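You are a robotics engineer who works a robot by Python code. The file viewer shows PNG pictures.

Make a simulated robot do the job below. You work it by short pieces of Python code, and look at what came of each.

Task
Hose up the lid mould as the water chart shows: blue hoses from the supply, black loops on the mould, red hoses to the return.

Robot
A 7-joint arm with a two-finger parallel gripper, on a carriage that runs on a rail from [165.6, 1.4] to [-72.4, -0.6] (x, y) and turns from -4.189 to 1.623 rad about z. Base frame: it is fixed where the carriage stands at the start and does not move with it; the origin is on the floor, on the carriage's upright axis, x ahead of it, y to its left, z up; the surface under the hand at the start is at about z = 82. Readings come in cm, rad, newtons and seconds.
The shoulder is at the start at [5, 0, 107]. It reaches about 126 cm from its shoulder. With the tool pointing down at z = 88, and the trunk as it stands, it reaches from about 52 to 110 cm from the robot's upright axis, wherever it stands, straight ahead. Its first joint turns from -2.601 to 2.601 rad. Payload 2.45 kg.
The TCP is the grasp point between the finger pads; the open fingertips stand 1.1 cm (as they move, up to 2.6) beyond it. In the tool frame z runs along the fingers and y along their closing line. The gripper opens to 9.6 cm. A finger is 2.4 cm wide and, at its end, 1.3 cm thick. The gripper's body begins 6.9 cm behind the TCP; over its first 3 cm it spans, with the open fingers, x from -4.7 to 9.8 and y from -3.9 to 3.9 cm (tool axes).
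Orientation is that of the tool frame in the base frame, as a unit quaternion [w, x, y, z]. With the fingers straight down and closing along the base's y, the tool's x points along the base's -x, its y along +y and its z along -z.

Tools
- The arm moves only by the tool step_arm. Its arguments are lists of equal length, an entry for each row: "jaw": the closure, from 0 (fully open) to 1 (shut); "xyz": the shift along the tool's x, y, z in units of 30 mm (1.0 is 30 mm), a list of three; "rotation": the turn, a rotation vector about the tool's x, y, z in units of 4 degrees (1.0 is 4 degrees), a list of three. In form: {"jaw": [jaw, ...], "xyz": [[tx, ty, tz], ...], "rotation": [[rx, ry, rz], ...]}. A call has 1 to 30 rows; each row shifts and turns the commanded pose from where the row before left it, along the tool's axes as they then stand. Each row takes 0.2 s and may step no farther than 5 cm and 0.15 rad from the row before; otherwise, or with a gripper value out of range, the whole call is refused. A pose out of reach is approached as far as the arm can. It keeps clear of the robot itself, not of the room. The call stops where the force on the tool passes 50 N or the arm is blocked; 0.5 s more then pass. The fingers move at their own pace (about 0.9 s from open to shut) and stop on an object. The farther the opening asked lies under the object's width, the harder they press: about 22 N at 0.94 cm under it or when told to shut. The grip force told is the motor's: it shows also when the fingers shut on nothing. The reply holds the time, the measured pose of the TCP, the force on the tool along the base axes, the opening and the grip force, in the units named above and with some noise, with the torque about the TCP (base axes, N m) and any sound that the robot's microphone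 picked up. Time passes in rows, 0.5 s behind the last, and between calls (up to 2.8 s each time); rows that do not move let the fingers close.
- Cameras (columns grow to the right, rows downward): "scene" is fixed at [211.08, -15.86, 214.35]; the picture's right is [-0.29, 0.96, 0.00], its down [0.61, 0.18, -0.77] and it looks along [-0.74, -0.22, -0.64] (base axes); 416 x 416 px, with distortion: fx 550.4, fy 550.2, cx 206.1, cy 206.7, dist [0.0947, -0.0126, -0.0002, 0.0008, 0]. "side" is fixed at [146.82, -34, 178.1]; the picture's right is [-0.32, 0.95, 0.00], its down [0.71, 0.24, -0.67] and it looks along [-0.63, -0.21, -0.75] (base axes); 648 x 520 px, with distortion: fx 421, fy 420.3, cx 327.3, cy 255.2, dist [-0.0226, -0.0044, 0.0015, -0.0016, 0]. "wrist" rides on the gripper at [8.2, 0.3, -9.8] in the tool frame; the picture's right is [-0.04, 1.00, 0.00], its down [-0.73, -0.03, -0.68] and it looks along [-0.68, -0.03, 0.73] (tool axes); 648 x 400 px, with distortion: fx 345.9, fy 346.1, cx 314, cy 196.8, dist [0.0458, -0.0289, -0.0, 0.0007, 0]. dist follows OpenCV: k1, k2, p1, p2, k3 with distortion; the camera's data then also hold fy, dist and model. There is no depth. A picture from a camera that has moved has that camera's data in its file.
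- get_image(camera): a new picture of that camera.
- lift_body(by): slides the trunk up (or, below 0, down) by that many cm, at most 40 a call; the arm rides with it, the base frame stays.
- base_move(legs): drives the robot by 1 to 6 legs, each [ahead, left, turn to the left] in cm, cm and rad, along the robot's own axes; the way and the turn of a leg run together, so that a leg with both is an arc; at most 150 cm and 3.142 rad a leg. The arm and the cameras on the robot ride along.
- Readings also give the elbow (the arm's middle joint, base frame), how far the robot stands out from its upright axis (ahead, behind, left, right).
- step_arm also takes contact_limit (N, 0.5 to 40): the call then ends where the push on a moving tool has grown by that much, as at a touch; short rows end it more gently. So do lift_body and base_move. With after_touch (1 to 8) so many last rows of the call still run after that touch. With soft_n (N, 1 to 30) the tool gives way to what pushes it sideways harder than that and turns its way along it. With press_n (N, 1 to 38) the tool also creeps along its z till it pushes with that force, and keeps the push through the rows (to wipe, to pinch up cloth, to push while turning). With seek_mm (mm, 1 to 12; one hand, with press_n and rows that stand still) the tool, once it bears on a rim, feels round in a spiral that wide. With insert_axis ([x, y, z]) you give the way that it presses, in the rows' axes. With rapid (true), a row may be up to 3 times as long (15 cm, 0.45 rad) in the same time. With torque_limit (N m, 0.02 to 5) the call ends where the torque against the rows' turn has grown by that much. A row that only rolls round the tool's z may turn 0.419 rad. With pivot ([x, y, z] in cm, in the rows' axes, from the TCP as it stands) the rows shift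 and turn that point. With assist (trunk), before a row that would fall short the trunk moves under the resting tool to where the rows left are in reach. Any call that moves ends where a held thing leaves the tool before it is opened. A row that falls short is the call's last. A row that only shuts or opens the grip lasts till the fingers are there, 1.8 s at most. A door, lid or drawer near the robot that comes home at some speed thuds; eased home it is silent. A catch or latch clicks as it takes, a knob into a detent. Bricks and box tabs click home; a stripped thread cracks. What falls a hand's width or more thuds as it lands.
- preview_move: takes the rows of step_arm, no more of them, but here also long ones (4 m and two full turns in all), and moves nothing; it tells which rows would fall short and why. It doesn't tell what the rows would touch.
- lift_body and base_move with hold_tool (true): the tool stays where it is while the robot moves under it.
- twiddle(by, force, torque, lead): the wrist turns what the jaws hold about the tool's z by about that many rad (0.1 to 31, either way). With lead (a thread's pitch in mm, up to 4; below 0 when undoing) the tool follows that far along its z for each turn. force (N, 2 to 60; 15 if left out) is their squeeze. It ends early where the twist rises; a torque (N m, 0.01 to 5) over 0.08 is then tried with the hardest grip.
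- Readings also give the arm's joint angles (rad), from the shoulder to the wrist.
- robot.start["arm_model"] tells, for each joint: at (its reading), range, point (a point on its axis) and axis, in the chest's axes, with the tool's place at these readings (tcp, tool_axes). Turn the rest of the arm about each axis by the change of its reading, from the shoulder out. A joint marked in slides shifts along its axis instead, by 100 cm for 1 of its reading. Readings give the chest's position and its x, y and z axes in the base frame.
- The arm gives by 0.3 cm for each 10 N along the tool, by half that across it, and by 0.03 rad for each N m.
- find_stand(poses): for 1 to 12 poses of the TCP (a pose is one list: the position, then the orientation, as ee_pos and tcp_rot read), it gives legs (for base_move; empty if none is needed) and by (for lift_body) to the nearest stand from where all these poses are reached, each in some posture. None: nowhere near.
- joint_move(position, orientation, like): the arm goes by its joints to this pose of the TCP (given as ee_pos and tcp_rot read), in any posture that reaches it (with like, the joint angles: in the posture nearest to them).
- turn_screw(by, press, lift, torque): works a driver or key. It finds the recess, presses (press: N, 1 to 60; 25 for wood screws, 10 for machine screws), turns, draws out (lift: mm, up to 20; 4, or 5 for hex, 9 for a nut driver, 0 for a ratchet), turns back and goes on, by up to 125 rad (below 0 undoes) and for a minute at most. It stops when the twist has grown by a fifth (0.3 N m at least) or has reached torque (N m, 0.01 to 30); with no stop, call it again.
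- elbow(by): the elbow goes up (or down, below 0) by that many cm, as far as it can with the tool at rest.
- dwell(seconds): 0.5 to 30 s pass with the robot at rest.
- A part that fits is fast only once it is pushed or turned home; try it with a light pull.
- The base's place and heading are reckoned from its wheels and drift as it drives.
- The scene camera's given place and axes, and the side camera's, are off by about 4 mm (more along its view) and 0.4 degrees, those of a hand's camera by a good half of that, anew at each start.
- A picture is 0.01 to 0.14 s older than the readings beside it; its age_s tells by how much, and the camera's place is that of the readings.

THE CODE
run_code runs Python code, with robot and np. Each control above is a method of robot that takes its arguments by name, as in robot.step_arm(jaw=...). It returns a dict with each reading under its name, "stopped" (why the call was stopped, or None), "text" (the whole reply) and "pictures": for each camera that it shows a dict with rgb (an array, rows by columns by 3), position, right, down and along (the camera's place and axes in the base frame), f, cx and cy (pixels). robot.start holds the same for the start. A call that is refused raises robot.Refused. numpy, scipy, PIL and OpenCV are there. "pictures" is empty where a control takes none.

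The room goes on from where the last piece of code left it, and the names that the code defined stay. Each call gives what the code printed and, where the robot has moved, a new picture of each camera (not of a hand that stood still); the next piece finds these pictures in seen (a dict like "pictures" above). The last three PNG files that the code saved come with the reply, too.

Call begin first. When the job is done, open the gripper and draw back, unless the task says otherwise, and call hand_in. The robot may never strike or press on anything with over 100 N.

Request:
begin()

```text
The code runs in /workdir/runs/start0.
clock: 0.0
ee_pos: [25.42, -87.69, 123.38]
tcp_rot: [0.0, 0.0, 1.0, 0.001]
contact_force: [-0.6, 0.7, 0.5]
torque: [0.0, -0.02, 0.01]
gripper_width: 9.6
grasp_force: 0.0
joint angles: [1.34, 1.97, 0.25, 0.267, 0.0, -1.97, -1.34]
elbow: [23.68, -78.42, 140.96]
trunk travel left (down, up): [-57.5, 13.5]
robot x, y, heading: [-0.1, 0.05, 0.001]
stands out: [186.7, 93.5, 27.0, 94.6]
chest position: [-0.03, -0.05, 106.96]
chest axes: [[1.0, 0.0, 0.0], [0.0, 1.0, 0.0], [0.0, 0.0, 1.0]]
at 0 s; pictures: scene, wrist, side
```

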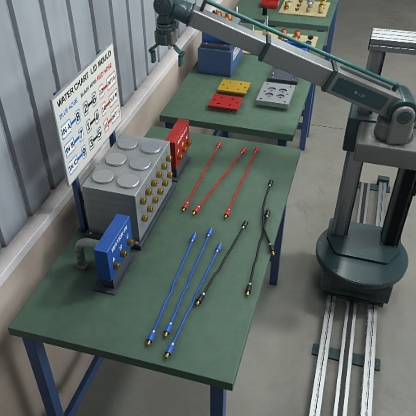

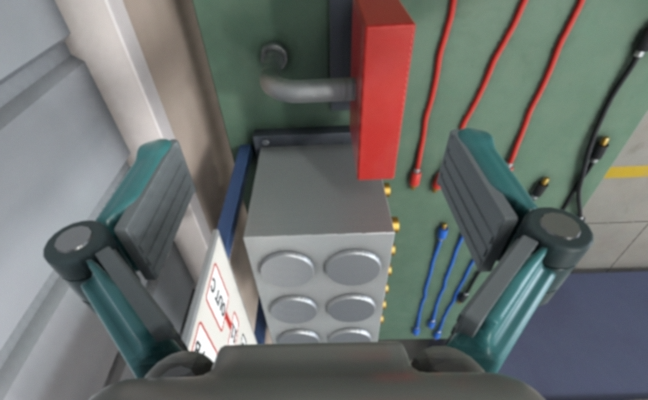

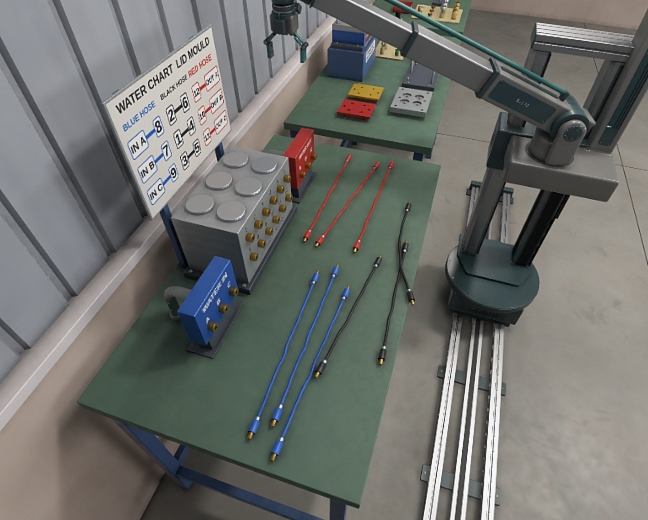

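```python
from PIL import Image
import cv2, json
s=robot.start
for k,v in s.items():
    if k not in ('pictures','text'): print(k,v)
for k,p in s['pictures'].items():
    print(k,{a:(b if a!='rgb' else b.shape) for a,b in p.items()})
im=Image.fromarray(s['pictures']['side']['rgb'])
im.crop((90,10,250,230)).resize((960,1320),Image.LANCZOS).save('a.png')
im.crop((150,110,450,480)).resize((1200,1480),Image.LANCZOS).save('b.png')
```

```text
stopped None
clock 0.0
ee_pos [25.42, -87.69, 123.38]
tcp_rot [0.0, 0.0, 1.0, 0.001]
contact_force [-0.6, 0.7, 0.5]
torque [0.0, -0.02, 0.01]
gripper_width 9.6
grasp_force 0.0
joint angles [1.34, 1.97, 0.25, 0.267, 0.0, -1.97, -1.34]
elbow [23.68, -78.42, 140.96]
trunk travel left (down, up) [-57.5, 13.5]
robot x, y, heading [-0.1, 0.05, 0.001]
stands out [186.7, 93.5, 27.0, 94.6]
chest position [-0.03, -0.05, 106.96]
chest axes [[1.0, 0.0, 0.0], [0.0, 1.0, 0.0], [0.0, 0.0, 1.0]]
arm_model {'at': [1.34024, 1.97083, 0.25011, 0.26756, 0.0, -1.97083, -1.34024], 'range': [[-2.56563, 2.56563], [0.66323, 2.40855], [0.0, 0.29671], [0.0, 0.29671], [-2.86234, 2.86234], [-2.00713, 2.00713], [-3.00197, 3.00197]], 'point': [[5.0, 0.0, -13.0], [5.0, 0.0, 0.0], [17.42, -52.92, 22.99], [23.47, -78.71, 34.19], [23.47, -78.71, 34.19], [25.57, -87.68, 38.09], [25.57, -87.68, 31.59]], 'axis': [[0.0, 0.0, -1.0], [-0.9736, -0.2285, 0.0], [0.2104, -0.8967, 0.3895], [0.2104, -0.8967, 0.3895], [0.2104, -0.8967, 0.3895], [-0.9736, -0.2284, 0.0001], [-0.0001, -0.0001, -1.0]], 'slides': [False, False, True, True, False, False, False], 'tcp': [25.57, -87.68, 16.43], 'tool_axes': [[-1.0, 0.0, 0.0001], [0.0, 1.0, -0.0001], [-0.0001, -0.0001, -1.0]]}
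scene {'position': array([211.08, -15.86, 214.35]), 'right': array([-0.2909,  0.9568,  0.    ]), 'down': array([ 0.6077,  0.1848, -0.7723]), 'along': array([-0.7389, -0.2247, -0.6352]), 'f': 550.4, 'cx': 206.1, 'cy': 206.7, 'fy': 550.2, 'dist': array([ 0.0947, -0.0126, -0.0002,  0.0008,  0.    ]), 'model': 'radial', 'age_s': 0.05, 'rgb': (416, 416, 3)}
wrist {'position': array([ 17.37, -87.36, 133.22]), 'right': array([3.990e-02, 9.992e-01, 6.000e-04]), 'down': array([ 0.7344, -0.0298,  0.678 ]), 'along': array([ 0.6776, -0.0266, -0.735 ]), 'f': 345.9, 'cx': 314.0, 'cy': 196.8, 'fy': 346.1, 'dist': array([ 0.0458, -0.0289, -0.    ,  0.0007,  0.    ]), 'model': 'radial', 'age_s': 0.027, 'rgb': (400, 648, 3)}
side {'position': array([146.82, -34.  , 178.1 ]), 'right': array([-0.3192,  0.9477,  0.    ]), 'down': array([ 0.7066,  0.238 , -0.6664]), 'along': array([-0.6315, -0.2127, -0.7456]), 'f': 421.0, 'cx': 327.3, 'cy': 255.2, 'fy': 420.3, 'dist': array([-0.0226, -0.0044,  0.0015, -0.0016,  0.    ]), 'model': 'radial', 'age_s': 0.055, 'rgb': (520, 648, 3)}
at 0 s; pictures: a.png, b.png
```

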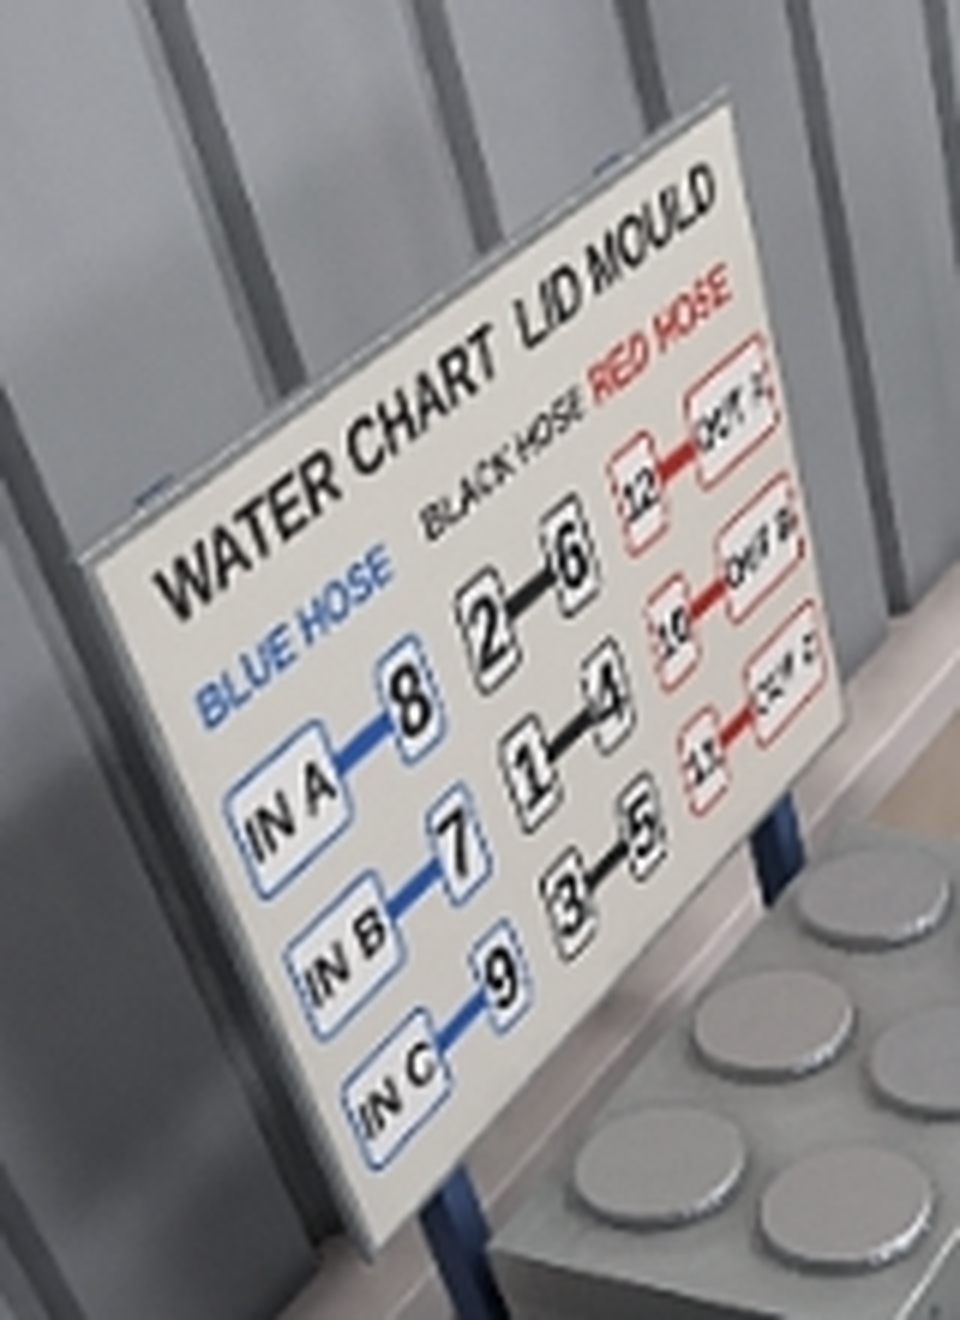

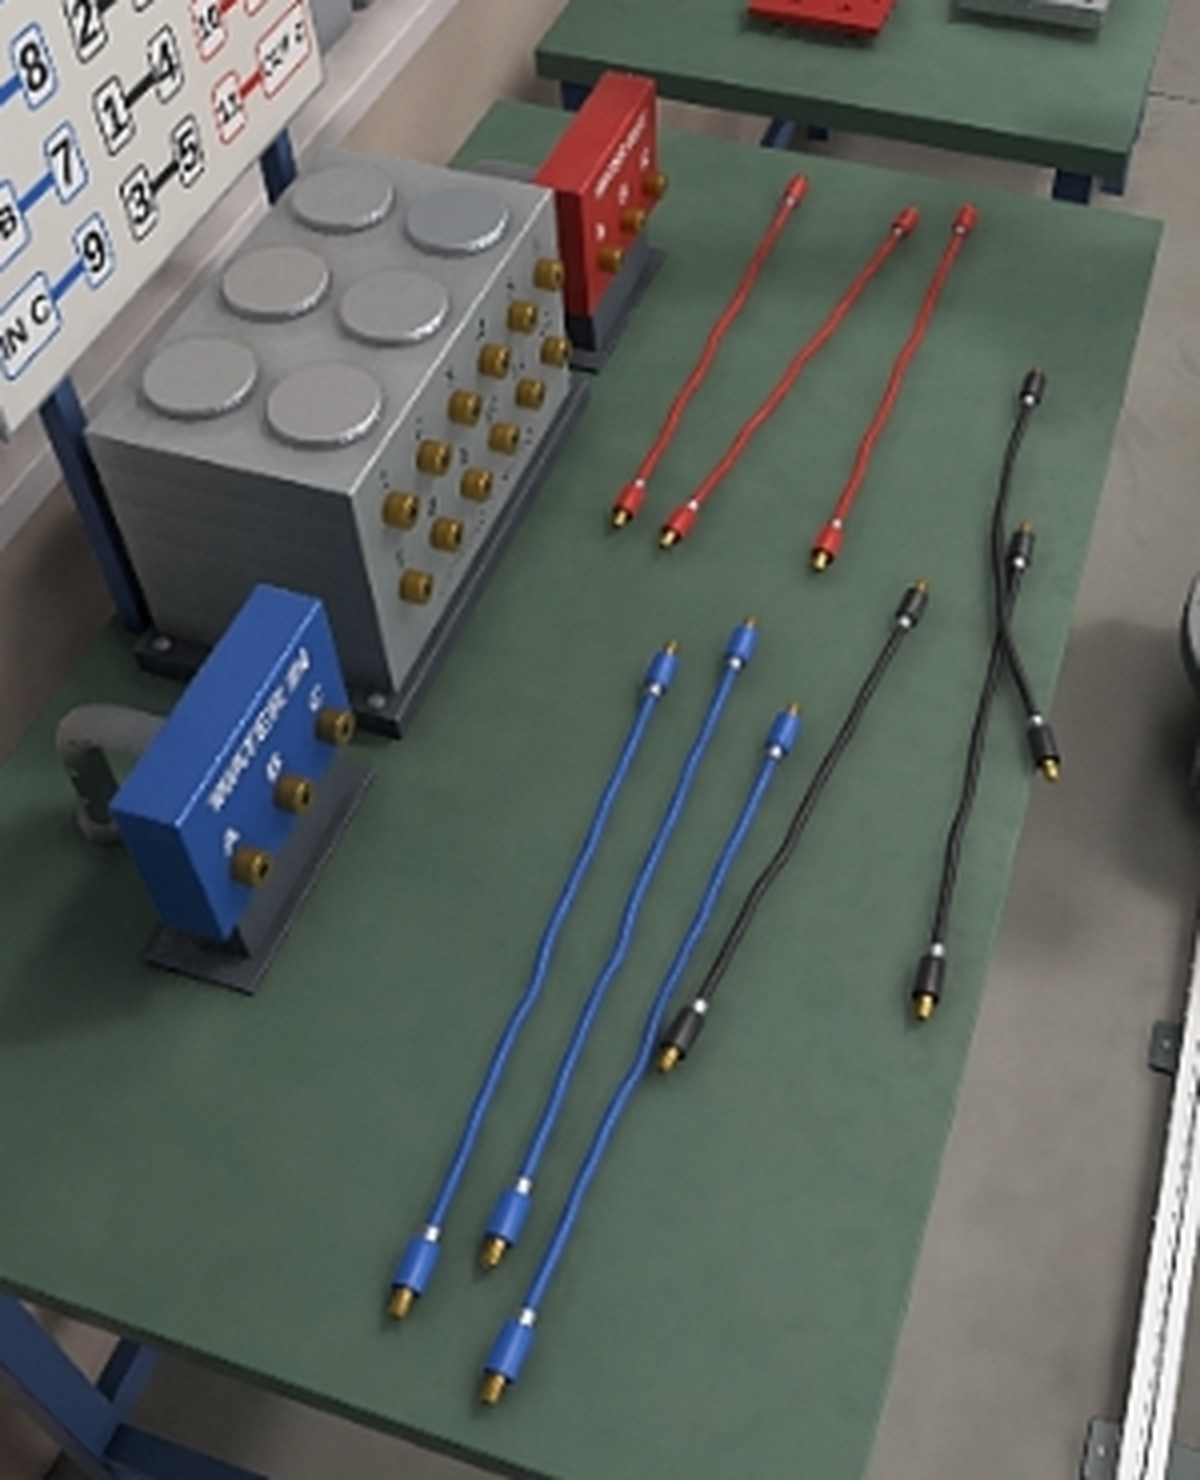

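```python
open('/workdir/h.py','w').write('''
import numpy as np, cv2
from PIL import Image, ImageDraw
from scipy.spatial.transform import Rotation as Rot
np.set_printoptions(precision=2,suppress=True,linewidth=160)
def K(p): return np.array([[p['f'],0,p['cx']],[0,p.get('fy',p['f']),p['cy']],[0,0,1.]])
def Rc(p): return np.array([p['right'],p['down'],p['along']])
def ray(p,uv):
    n=cv2.undistortPoints(np.array([[uv]],float),K(p),np.array(p['dist'],float))[0,0]
    d=Rc(p).T@np.array([n[0],n[1],1.]); return np.array(p['position'],float),d/np.linalg.norm(d)
def proj(p,X):
    X=np.atleast_2d(np.array(X,float)); c=(X-p['position'])@Rc(p).T
    uv,_=cv2.projectPoints(c,np.zeros(3),np.zeros(3),K(p),np.array(p['dist'],float)); uv=uv[:,0]
    return uv[0] if len(uv)==1 else uv
def onplane(p,uv,val,ax=2):
    o,d=ray(p,uv); return o+d*(val-o[ax])/d[ax]
def tri(obs):
    A=np.zeros((3,3));b=np.zeros(3);L=[]
    for p,uv in obs:
        o,d=ray(p,uv);M=np.eye(3)-np.outer(d,d);A+=M;b+=M@o;L.append((o,M))
    X=np.linalg.solve(A,b); return X,np.array([np.linalg.norm(M@(X-o)) for o,M in L])
def q2R(q): return Rot.from_quat([q[1],q[2],q[3],q[0]]).as_matrix()
def R2q(R):
    q=Rot.from_matrix(R).as_quat(); return [float(q[3]),float(q[0]),float(q[1]),float(q[2])]
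def crop(p,box,s,name,grid=0,marks=None):
    rgb=p['rgb'] if isinstance(p,dict) else p
    x0,y0,x1,y1=[int(v) for v in box]
    im=Image.fromarray(rgb).crop((x0,y0,x1,y1)).resize((int((x1-x0)*s),int((y1-y0)*s)),Image.BICUBIC)
    d=ImageDraw.Draw(im)
    if grid:
        for x in range((x0//grid+1)*grid,x1,grid):
            X=(x-x0+.5)*s; d.line([X,0,X,8],fill='yellow'); d.text((X+2,8),str(x),fill='yellow')
            for y in range((y0//grid+1)*grid,y1,grid):
                Y=(y-y0+.5)*s; d.line([X-2,Y,X+2,Y],fill='yellow'); d.line([X,Y-2,X,Y+2],fill='yellow')
        for y in range((y0//grid+1)*grid,y1,grid):
            Y=(y-y0+.5)*s; d.text((2,Y-5),str(y),fill='yellow')
    if marks is not None:
        for u,v in np.atleast_2d(marks):
            X=(u-x0+.5)*s;Y=(v-y0+.5)*s; d.line([X-5,Y,X+5,Y],fill='magenta'); d.line([X,Y-5,X,Y+5],fill='magenta')
    if name: im.save(name)
    return im
''')
exec(open('/workdir/h.py').read())
P0=robot.start['pictures']
sd,sc,wr=P0['side'],P0['scene'],P0['wrist']
crop(sc,(80,110,300,380),5,'a.png',grid=20)
print(tri([(sd,(250,435)),(sc,(148,344))]))
print(tri([(sd,(305,239)),(sc,(183.5,210))]))
print(tri([(sd,(359,506)),(sc,(232,386))]))
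print(tri([(sd,(238,233)),(sc,(134,197))]))
for uv in [(359,506),(440,165),(79,402),(275,135)]: print('corner',onplane(sd,uv,82))
for uv in [(250,435),(273,422),(273,457),(318,272),(337,266),(348,287),(317,375),(380,257),(381,362),(406,242),(412,302),(409,203),(305,239),(317,245),(355,250),(350,155),(378,162),(392,162)]: print(uv,onplane(sd,uv,83))
```

```text
(array([121.62, -60.64,  81.74]), array([0.02, 0.02]))
(array([ 59.96, -70.8 ,  80.68]), array([0.02, 0.02]))
(array([127.28, -33.89,  81.19]), array([0.13, 0.13]))
(array([ 82.24, -79.8 , 101.8 ]), array([0., 0.]))
corner [127.4  -33.78  82.  ]
corner [  7.94 -35.45  82.  ]
corner [ 127.86 -101.88   82.  ]
corner [   9.1  -103.14   82.  ]
(250, 435) [121.94 -60.27  83.  ]
(273, 422) [117.7  -56.62  83.  ]
(273, 457) [124.54 -53.65  83.  ]
(318, 272) [ 73.4 -61.6  83. ]
(337, 266) [ 69.43 -57.04  83.  ]
(348, 287) [ 75.89 -51.69  83.  ]
(317, 375) [103.91 -51.07  83.  ]
(380, 257) [ 61.88 -45.81  83.  ]
(381, 362) [ 95.63 -37.22  83.  ]
(406, 242) [ 53.17 -39.61  83.  ]
(412, 302) [ 75.24 -33.44  83.  ]
(409, 203) [ 34.64 -42.32  83.  ]
(305, 239) [ 62.03 -69.94  83.  ]
(317, 245) [ 63.27 -65.51  83.  ]
(355, 250) [ 61.53 -53.77  83.  ]
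(350, 155) [ 14.19 -69.41  83.  ]
(378, 162) [ 15.13 -58.06  83.  ]
(392, 162) [ 13.41 -53.02  83.  ]
at 0 s; pictures: a.png
```

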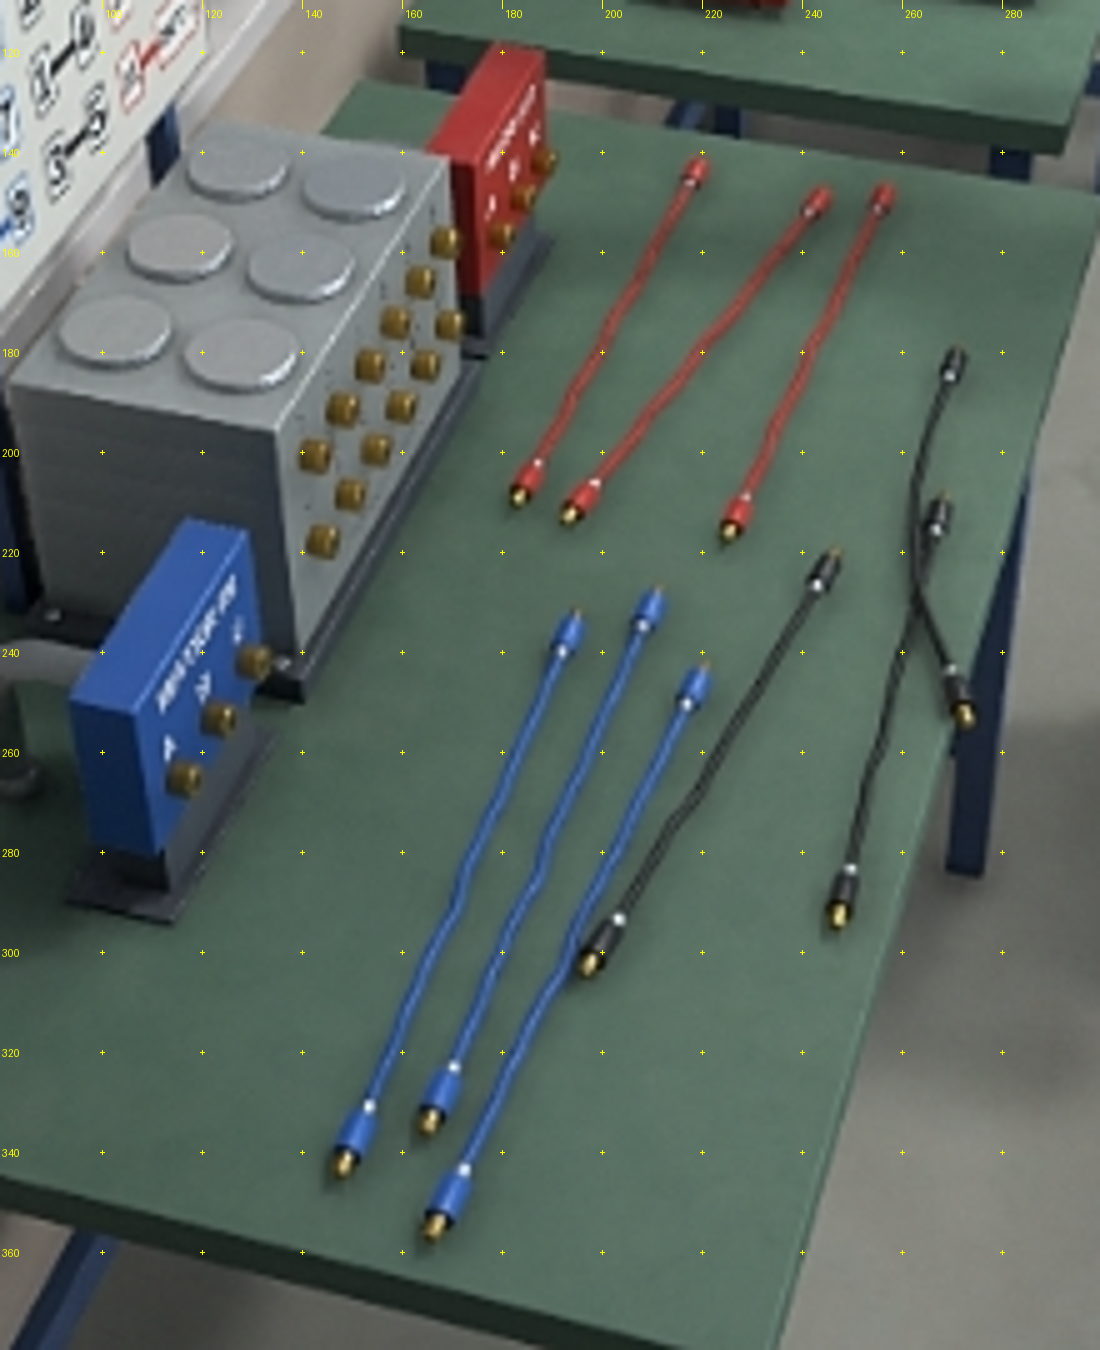

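```python
open('/workdir/m.py','w').write('''
ST={'r':robot.start,'jaw':0.0}
def upd(r):
    ST['r']=r; return r
def pose():
    r=ST['r']; return np.array(r['ee_pos'],float),q2R(r['tcp_rot'])
def brief(r=None):
    r=r or ST['r']
    print('t',r['clock'],'pos',r['ee_pos'],'F',r['contact_force'],'T',r['torque'],'w',r['gripper_width'],'g',r['grasp_force'],'q',np.round(r['joint angles'],2),'stop:',r['stopped'],{k:v for k,v in r.items() if 'sound' in k or 'hear' in k})
def RB(az,t,roll=0):
    # plug tip points to azimuth az (deg); fingers lean by t toward the tip; camera behind
    a=np.radians(az);t=np.radians(t);d=np.array([np.cos(a),np.sin(a),0]);Z=np.array([0,0,1.])
    z=-np.cos(t)*Z+np.sin(t)*d; x=-np.cos(t)*d-np.sin(t)*Z
    R=np.array([x,np.cross(z,x),z]).T
    return Rot.from_rotvec(d*np.radians(roll)).as_matrix()@R
def mkrows(way,p0,R0,step=3.0,rstep=0.12):
    xyz=[];rot=[]
    for p1,R1 in way:
        p1=np.array(p1,float)
        if R1 is None: R1=R0
        rv=Rot.from_matrix(R0.T@R1).as_rotvec()
        n=max(1,int(np.ceil(max(np.linalg.norm(p1-p0)/step,np.linalg.norm(rv)/rstep))))
        for i in range(n):
            Ri=R0@Rot.from_rotvec(rv*i/n).as_matrix()
            xyz.append((Ri.T@(p1-p0)/n/3.0).tolist()); rot.append((rv/n/np.radians(4)).tolist())
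        p0,R0=p1,R1
    return xyz,rot
def path(way,jaw=None,step=3.0,rstep=0.12,q=False,**kw):
    if jaw is not None: ST['jaw']=jaw
    p0,R0=pose(); xyz,rot=mkrows(way,p0,R0,step,rstep)
    for i in range(0,len(xyz),30):
        r=upd(robot.step_arm(jaw=[ST['jaw']]*len(xyz[i:i+30]),xyz=xyz[i:i+30],rotation=rot[i:i+30],**kw))
        if r['stopped']: break
    if not q or r['stopped']: brief(r)
    return r
def go(p,R=None,**kw): return path([(p,R)],**kw)
def rel(d,**kw): return go(pose()[0]+np.array(d,float),None,**kw)
def prev(way):
    p0,R0=pose(); xyz,rot=mkrows(way,p0,R0,15,0.3)
    r=robot.preview_move(jaw=[ST['jaw']]*len(xyz),xyz=xyz,rotation=rot); print(r['text']); return r
def jaw(j,n=1,q=False):
    ST['jaw']=j
    r=upd(robot.step_arm(jaw=[j]*n,xyz=[[0,0,0]]*n,rotation=[[0,0,0]]*n))
    if not q: brief(r)
    return r
def snap(c='wrist'):
    r=robot.get_image(camera=c); p=r['pictures'][c]
    if 'ee_pos' in r: upd(r)
    p=dict(p); p['tcp']=pose(); return p
''')
exec(open('/workdir/m.py').read())
r=go([25,-62,122],RB(-60,0))
print(r['text'])
r=upd(robot.base_move(legs=[[60,0,0]])); print(r['text'])
```

```text
t 1.8 pos [25.4, -72.49, 122.43] F [-0.1, 0.4, -0.2] T [0.0, 0.03, -0.02] w 9.6 g 0.2 q [ 1.3   2.03  0.18  0.2   0.   -2.01 -0.67] stop: None {}
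clock: 1.8
ee_pos: [25.4, -72.49, 122.43]
tcp_rot: [0.006, 0.307, 0.952, -0.007]
contact_force: [-0.1, 0.4, -0.2]
torque: [0.0, 0.03, -0.02]
gripper_width: 9.6
grasp_force: 0.2
joint angles: [1.297, 2.03, 0.18, 0.197, 0.003, -2.011, -0.672]
elbow: [23.0, -63.79, 139.73]
out of reach, approached as far as the arm can: row 6 (row 6: joint 6 at its end (1 is at the shoulder); short by 2.0 cm and 0.087 rad)
joints allow a turn about the tool's z of: [3.665, -2.269]
trunk travel left (down, up): [-57.5, 13.5]
robot x, y, heading: [-0.1, 0.05, 0.001]
stands out: [186.7, 93.5, 27.0, 78.5]
chest position: [-0.03, -0.04, 106.96]
chest axes: [[1.0, 0.0, 0.0], [0.0, 1.0, -0.0001], [0.0, 0.0001, 1.0]]
clock: 5.5
ee_pos: [86.08, -72.19, 122.3]
tcp_rot: [0.006, 0.306, 0.952, -0.007]
contact_force: [0.5, 0.3, 0.0]
torque: [0.01, 0.01, 0.02]
gripper_width: 9.6
grasp_force: 0.1
joint angles: [1.299, 2.03, 0.18, 0.197, 0.005, -2.011, -0.674]
elbow: [83.73, -63.05, 139.48]
trunk travel left (down, up): [-57.5, 13.5]
robot x, y, heading: [60.26, 0.58, 0.002]
stands out: [126.1, 154.1, 27.0, 78.5]
chest position: [60.53, 0.45, 107.01]
chest axes: [[1.0, 0.0014, -0.0001], [-0.0014, 1.0, 0.0001], [0.0001, -0.0001, 1.0]]
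at 6 s; pictures: scene, wrist, side
```

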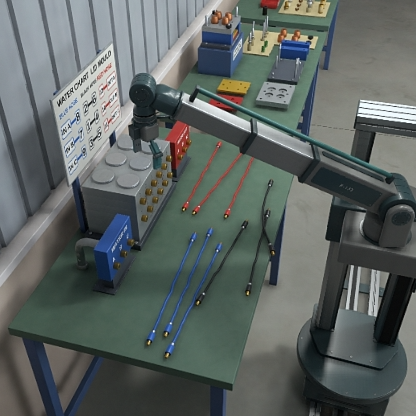

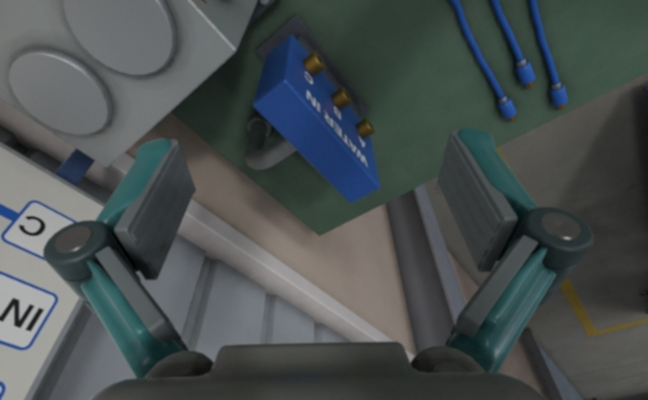

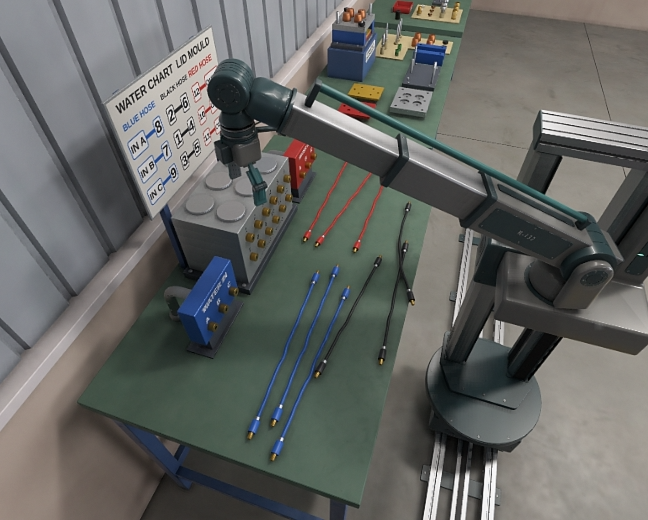

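```python
r=upd(robot.lift_body(by=11,hold_tool=True)); brief()
prev([([65,-64,108],RB(-90,25))])
r=go([65,-64,110],RB(-90,25))
def flip(p): return p['rgb'][::-1,::-1].copy()
V1=snap(); crop(flip(V1),(0,0,648,400),2,'a.png')
```

```text
t 7.7 pos [86.11, -72.19, 122.25] F [-0.4, 0.7, 0.2] T [0.0, -0.03, 0.04] w 9.6 g 0.1 q [ 1.3   1.91  0.16  0.18  0.   -1.89 -0.67] stop: None {}
every row is in reach
t 9.9 pos [65.25, -63.79, 110.0] F [0.8, 0.3, 0.3] T [0.0, 0.02, 0.0] w 9.6 g 0.1 q [ 1.58  1.78  0.04  0.06  0.01 -1.35 -0.  ] stop: None {}
at 10 s; pictures: scene, wrist, side, a.png
```

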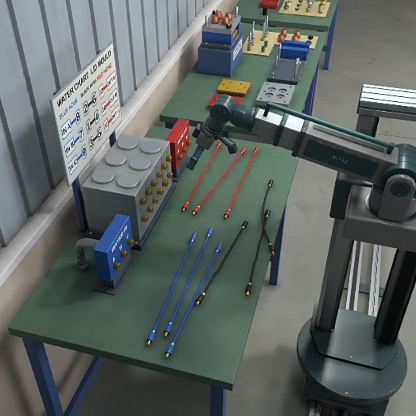

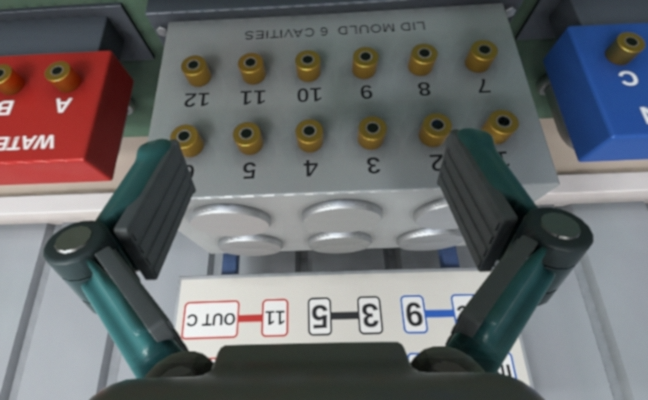

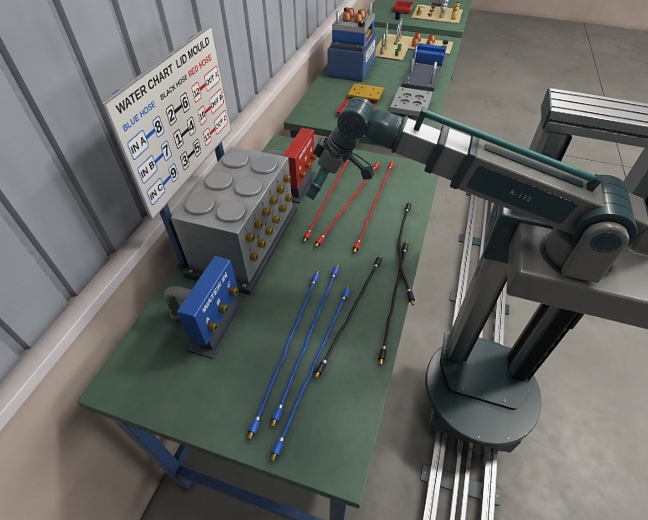

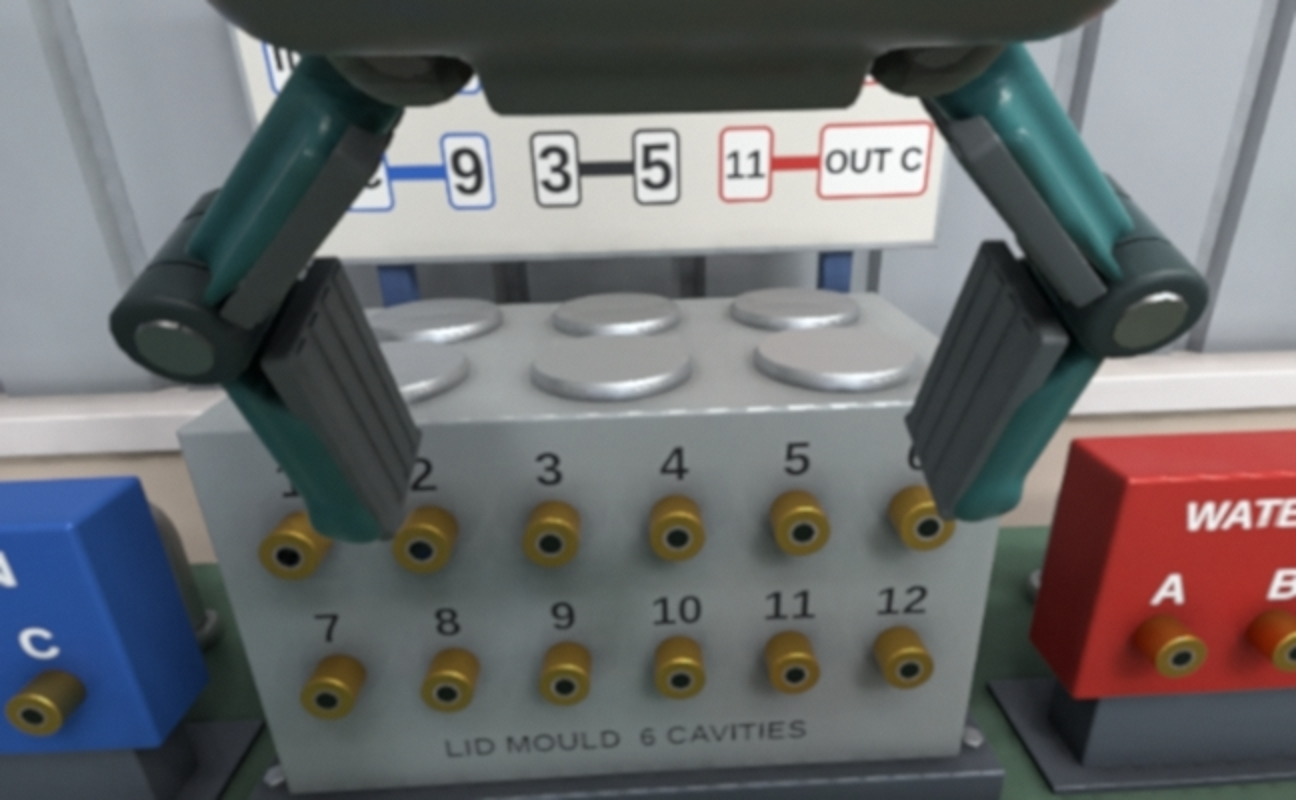

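```python
r=go([65,-72,130],RB(-90,48)); VC=snap(); crop(flip(VC),(0,0,648,400),2,'a.png')
VS=[V1]
for p,R in [([65,-70,108],RB(-90,25)),([65,-70,98],RB(-90,30)),([76,-69,102],RB(-110,20)),([54,-69,102],RB(-70,20)),([65,-68,104],RB(-90,35,25)),([65,-68,104],RB(-90,35,-25))]:
    go(p,R); upd(robot.dwell(seconds=0.5)); VS.append(snap())
def sheet(L,name,cols=2,fl=True,s=1):
    ims=[(flip(p) if fl else p['rgb']) for p in L]
    while len(ims)%cols: ims.append(np.zeros_like(ims[0]))
    a=np.vstack([np.hstack(ims[i:i+cols]) for i in range(0,len(ims),cols)])
    im=Image.fromarray(a); im.resize((int(im.width*s),int(im.height*s)),Image.BICUBIC).save(name)
sheet(VS[1:],'b.png')
print(VS[1].keys(), robot.get_image(camera='wrist').keys())
```

```text
t 12.0 pos [64.89, -71.98, 130.07] F [-0.6, 0.2, 0.3] T [0.02, 0.0, -0.02] w 9.6 g 0.0 q [ 1.58  2.02  0.08  0.09  0.01 -1.18 -0.01] stop: None {}
t 14.2 pos [64.8, -70.18, 108.16] F [1.1, 0.3, 1.2] T [0.01, -0.02, 0.0] w 9.6 g 0.1 q [ 1.59  1.73  0.08  0.09  0.01 -1.3  -0.02] stop: None {}
t 15.9 pos [65.1, -70.05, 97.9] F [-0.5, -0.2, 0.3] T [0.04, 0.01, -0.04] w 9.6 g 0.1 q [ 1.58  1.55  0.06  0.08  0.   -1.03 -0.01] stop: None {}
t 17.7 pos [75.99, -68.91, 102.01] F [0.7, 0.4, 0.4] T [0.0, -0.01, 0.01] w 9.6 g 0.0 q [ 1.37  1.64  0.08  0.1  -0.19 -1.34  0.57] stop: None {}
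t 20.3 pos [53.96, -69.08, 101.96] F [0.3, 0.0, 0.4] T [-0.02, -0.03, 0.01] w 9.6 g 0.1 q [ 1.8   1.64  0.09  0.1   0.2  -1.35 -0.59] stop: None {}
t 22.5 pos [64.99, -67.98, 103.96] F [0.2, 0.6, 0.3] T [0.0, 0.03, 0.02] w 9.6 g 0.0 q [ 1.72  1.61  0.05  0.06  0.51 -1.06 -0.13] stop: None {}
t 25.0 pos [64.95, -68.06, 104.07] F [0.1, 0.1, 0.0] T [-0.02, 0.01, 0.04] w 9.6 g 0.0 q [ 1.45  1.61  0.05  0.06 -0.5  -1.05  0.11] stop: None {}
dict_keys(['position', 'right', 'down', 'along', 'f', 'cx', 'cy', 'fy', 'dist', 'model', 'age_s', 'rgb', 'tcp']) dict_keys(['stopped', 'text', 'taken', 'pictures'])
at 25 s; pictures: scene, wrist, side, a.png, b.png
```

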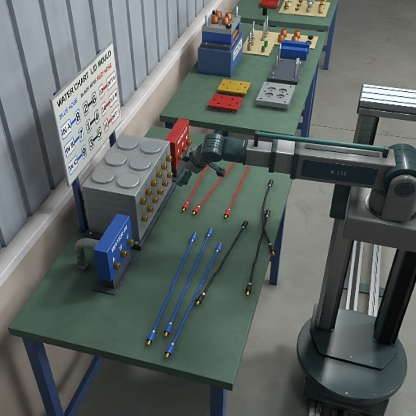

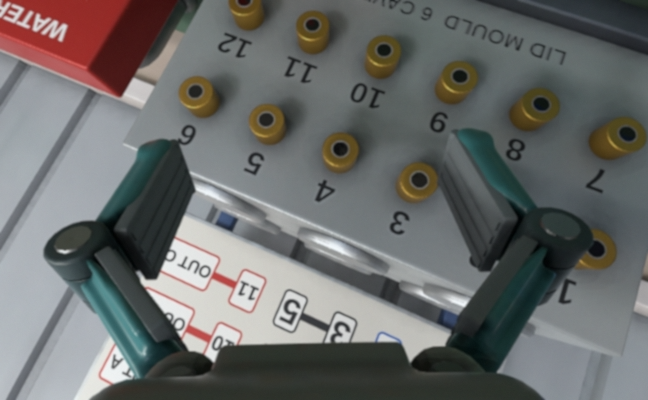

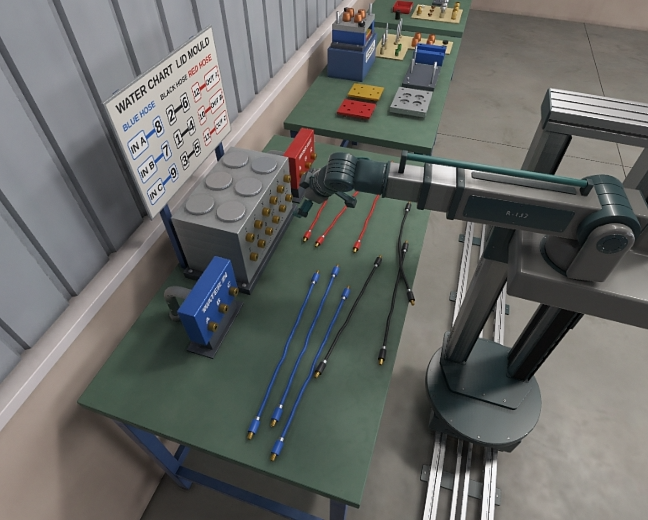

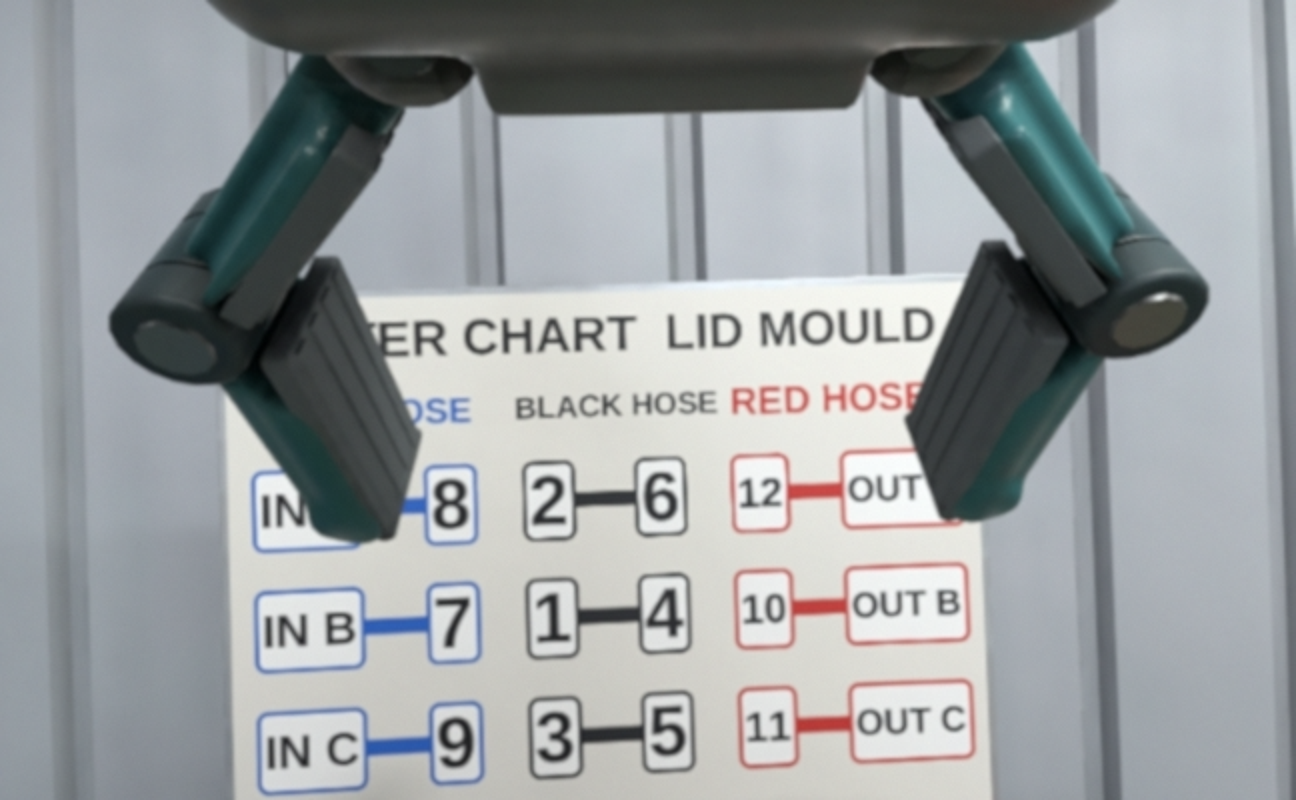

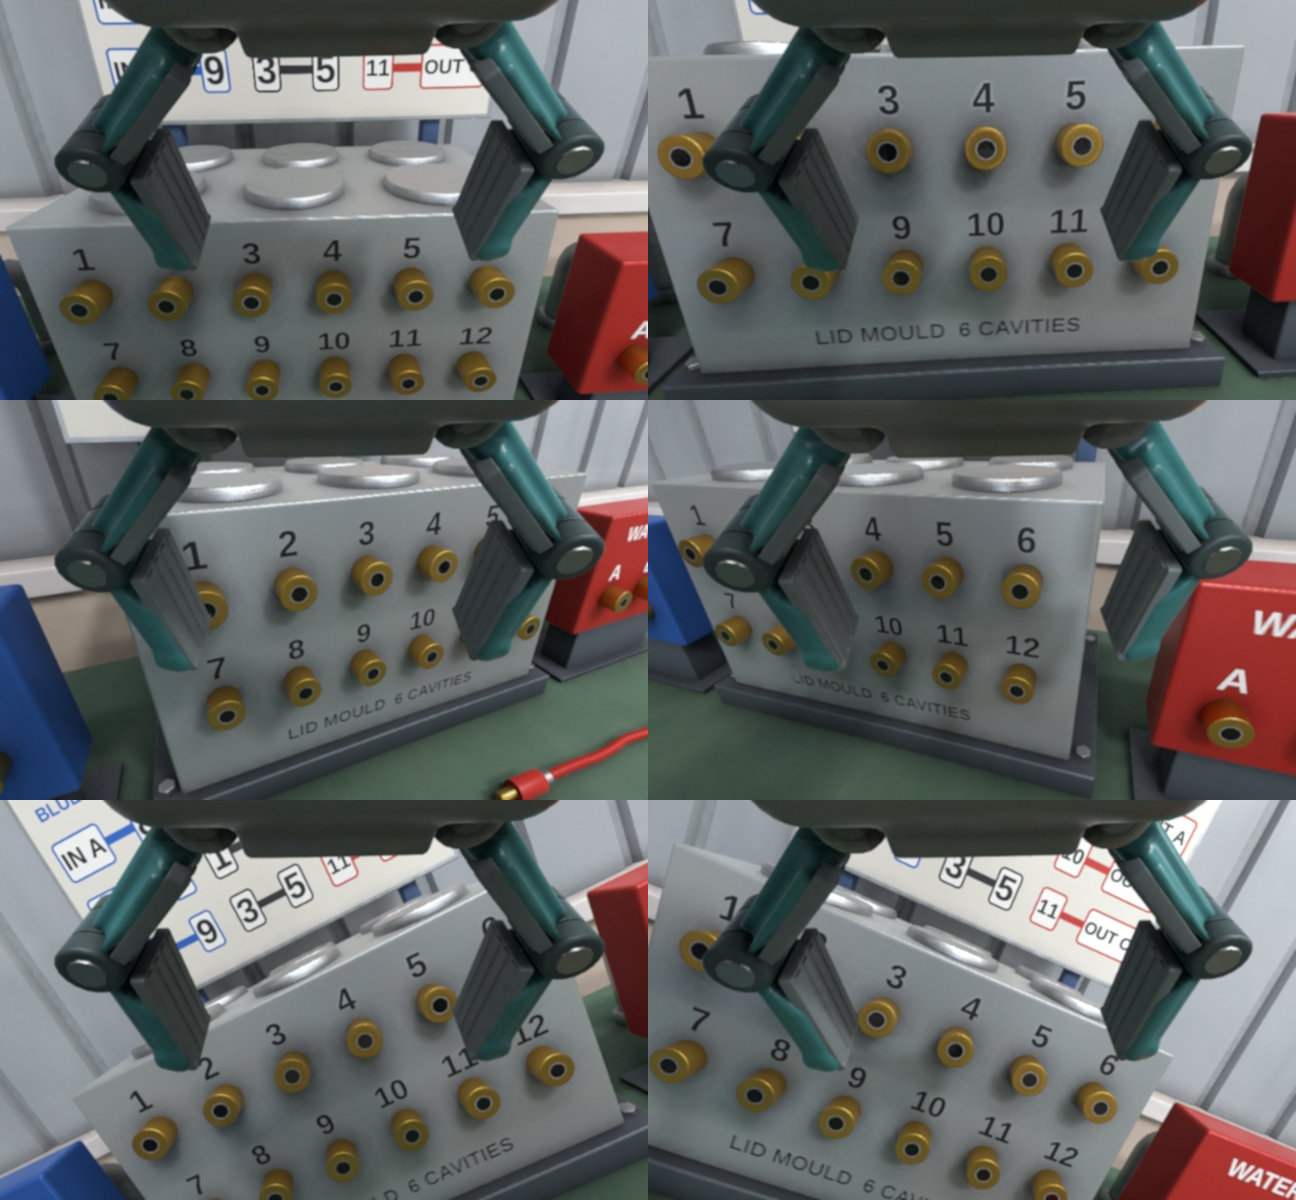

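```python
VB=[];VR=[]
for p,R in [([90,-68,102],RB(-90,25)),([99,-69,96],RB(-95,28)),([106,-68,98],RB(-115,22)),([88,-68,97],RB(-65,25))]:
    go(p,R,q=True); upd(robot.dwell(seconds=0.5)); VB.append(snap())
go([65,-66,104],RB(-90,25),q=True)
for p,R in [([40,-68,102],RB(-90,25)),([31,-69,96],RB(-85,28)),([24,-68,98],RB(-65,22)),([42,-68,97],RB(-115,25))]:
    go(p,R,q=True); upd(robot.dwell(seconds=0.5)); VR.append(snap())
brief()
sheet(VB,'a.png');sheet(VR,'b.png')
```

```text
t 42.7 pos [42.01, -68.3, 97.1] F [0.5, 0.5, -0.9] T [0.02, 0.02, 0.01] w 9.6 g 0.1 q [ 1.89  1.56  0.08  0.09 -0.06 -1.12  0.13] stop: None {}
at 43 s; pictures: scene, wrist, side, a.png, b.png
```

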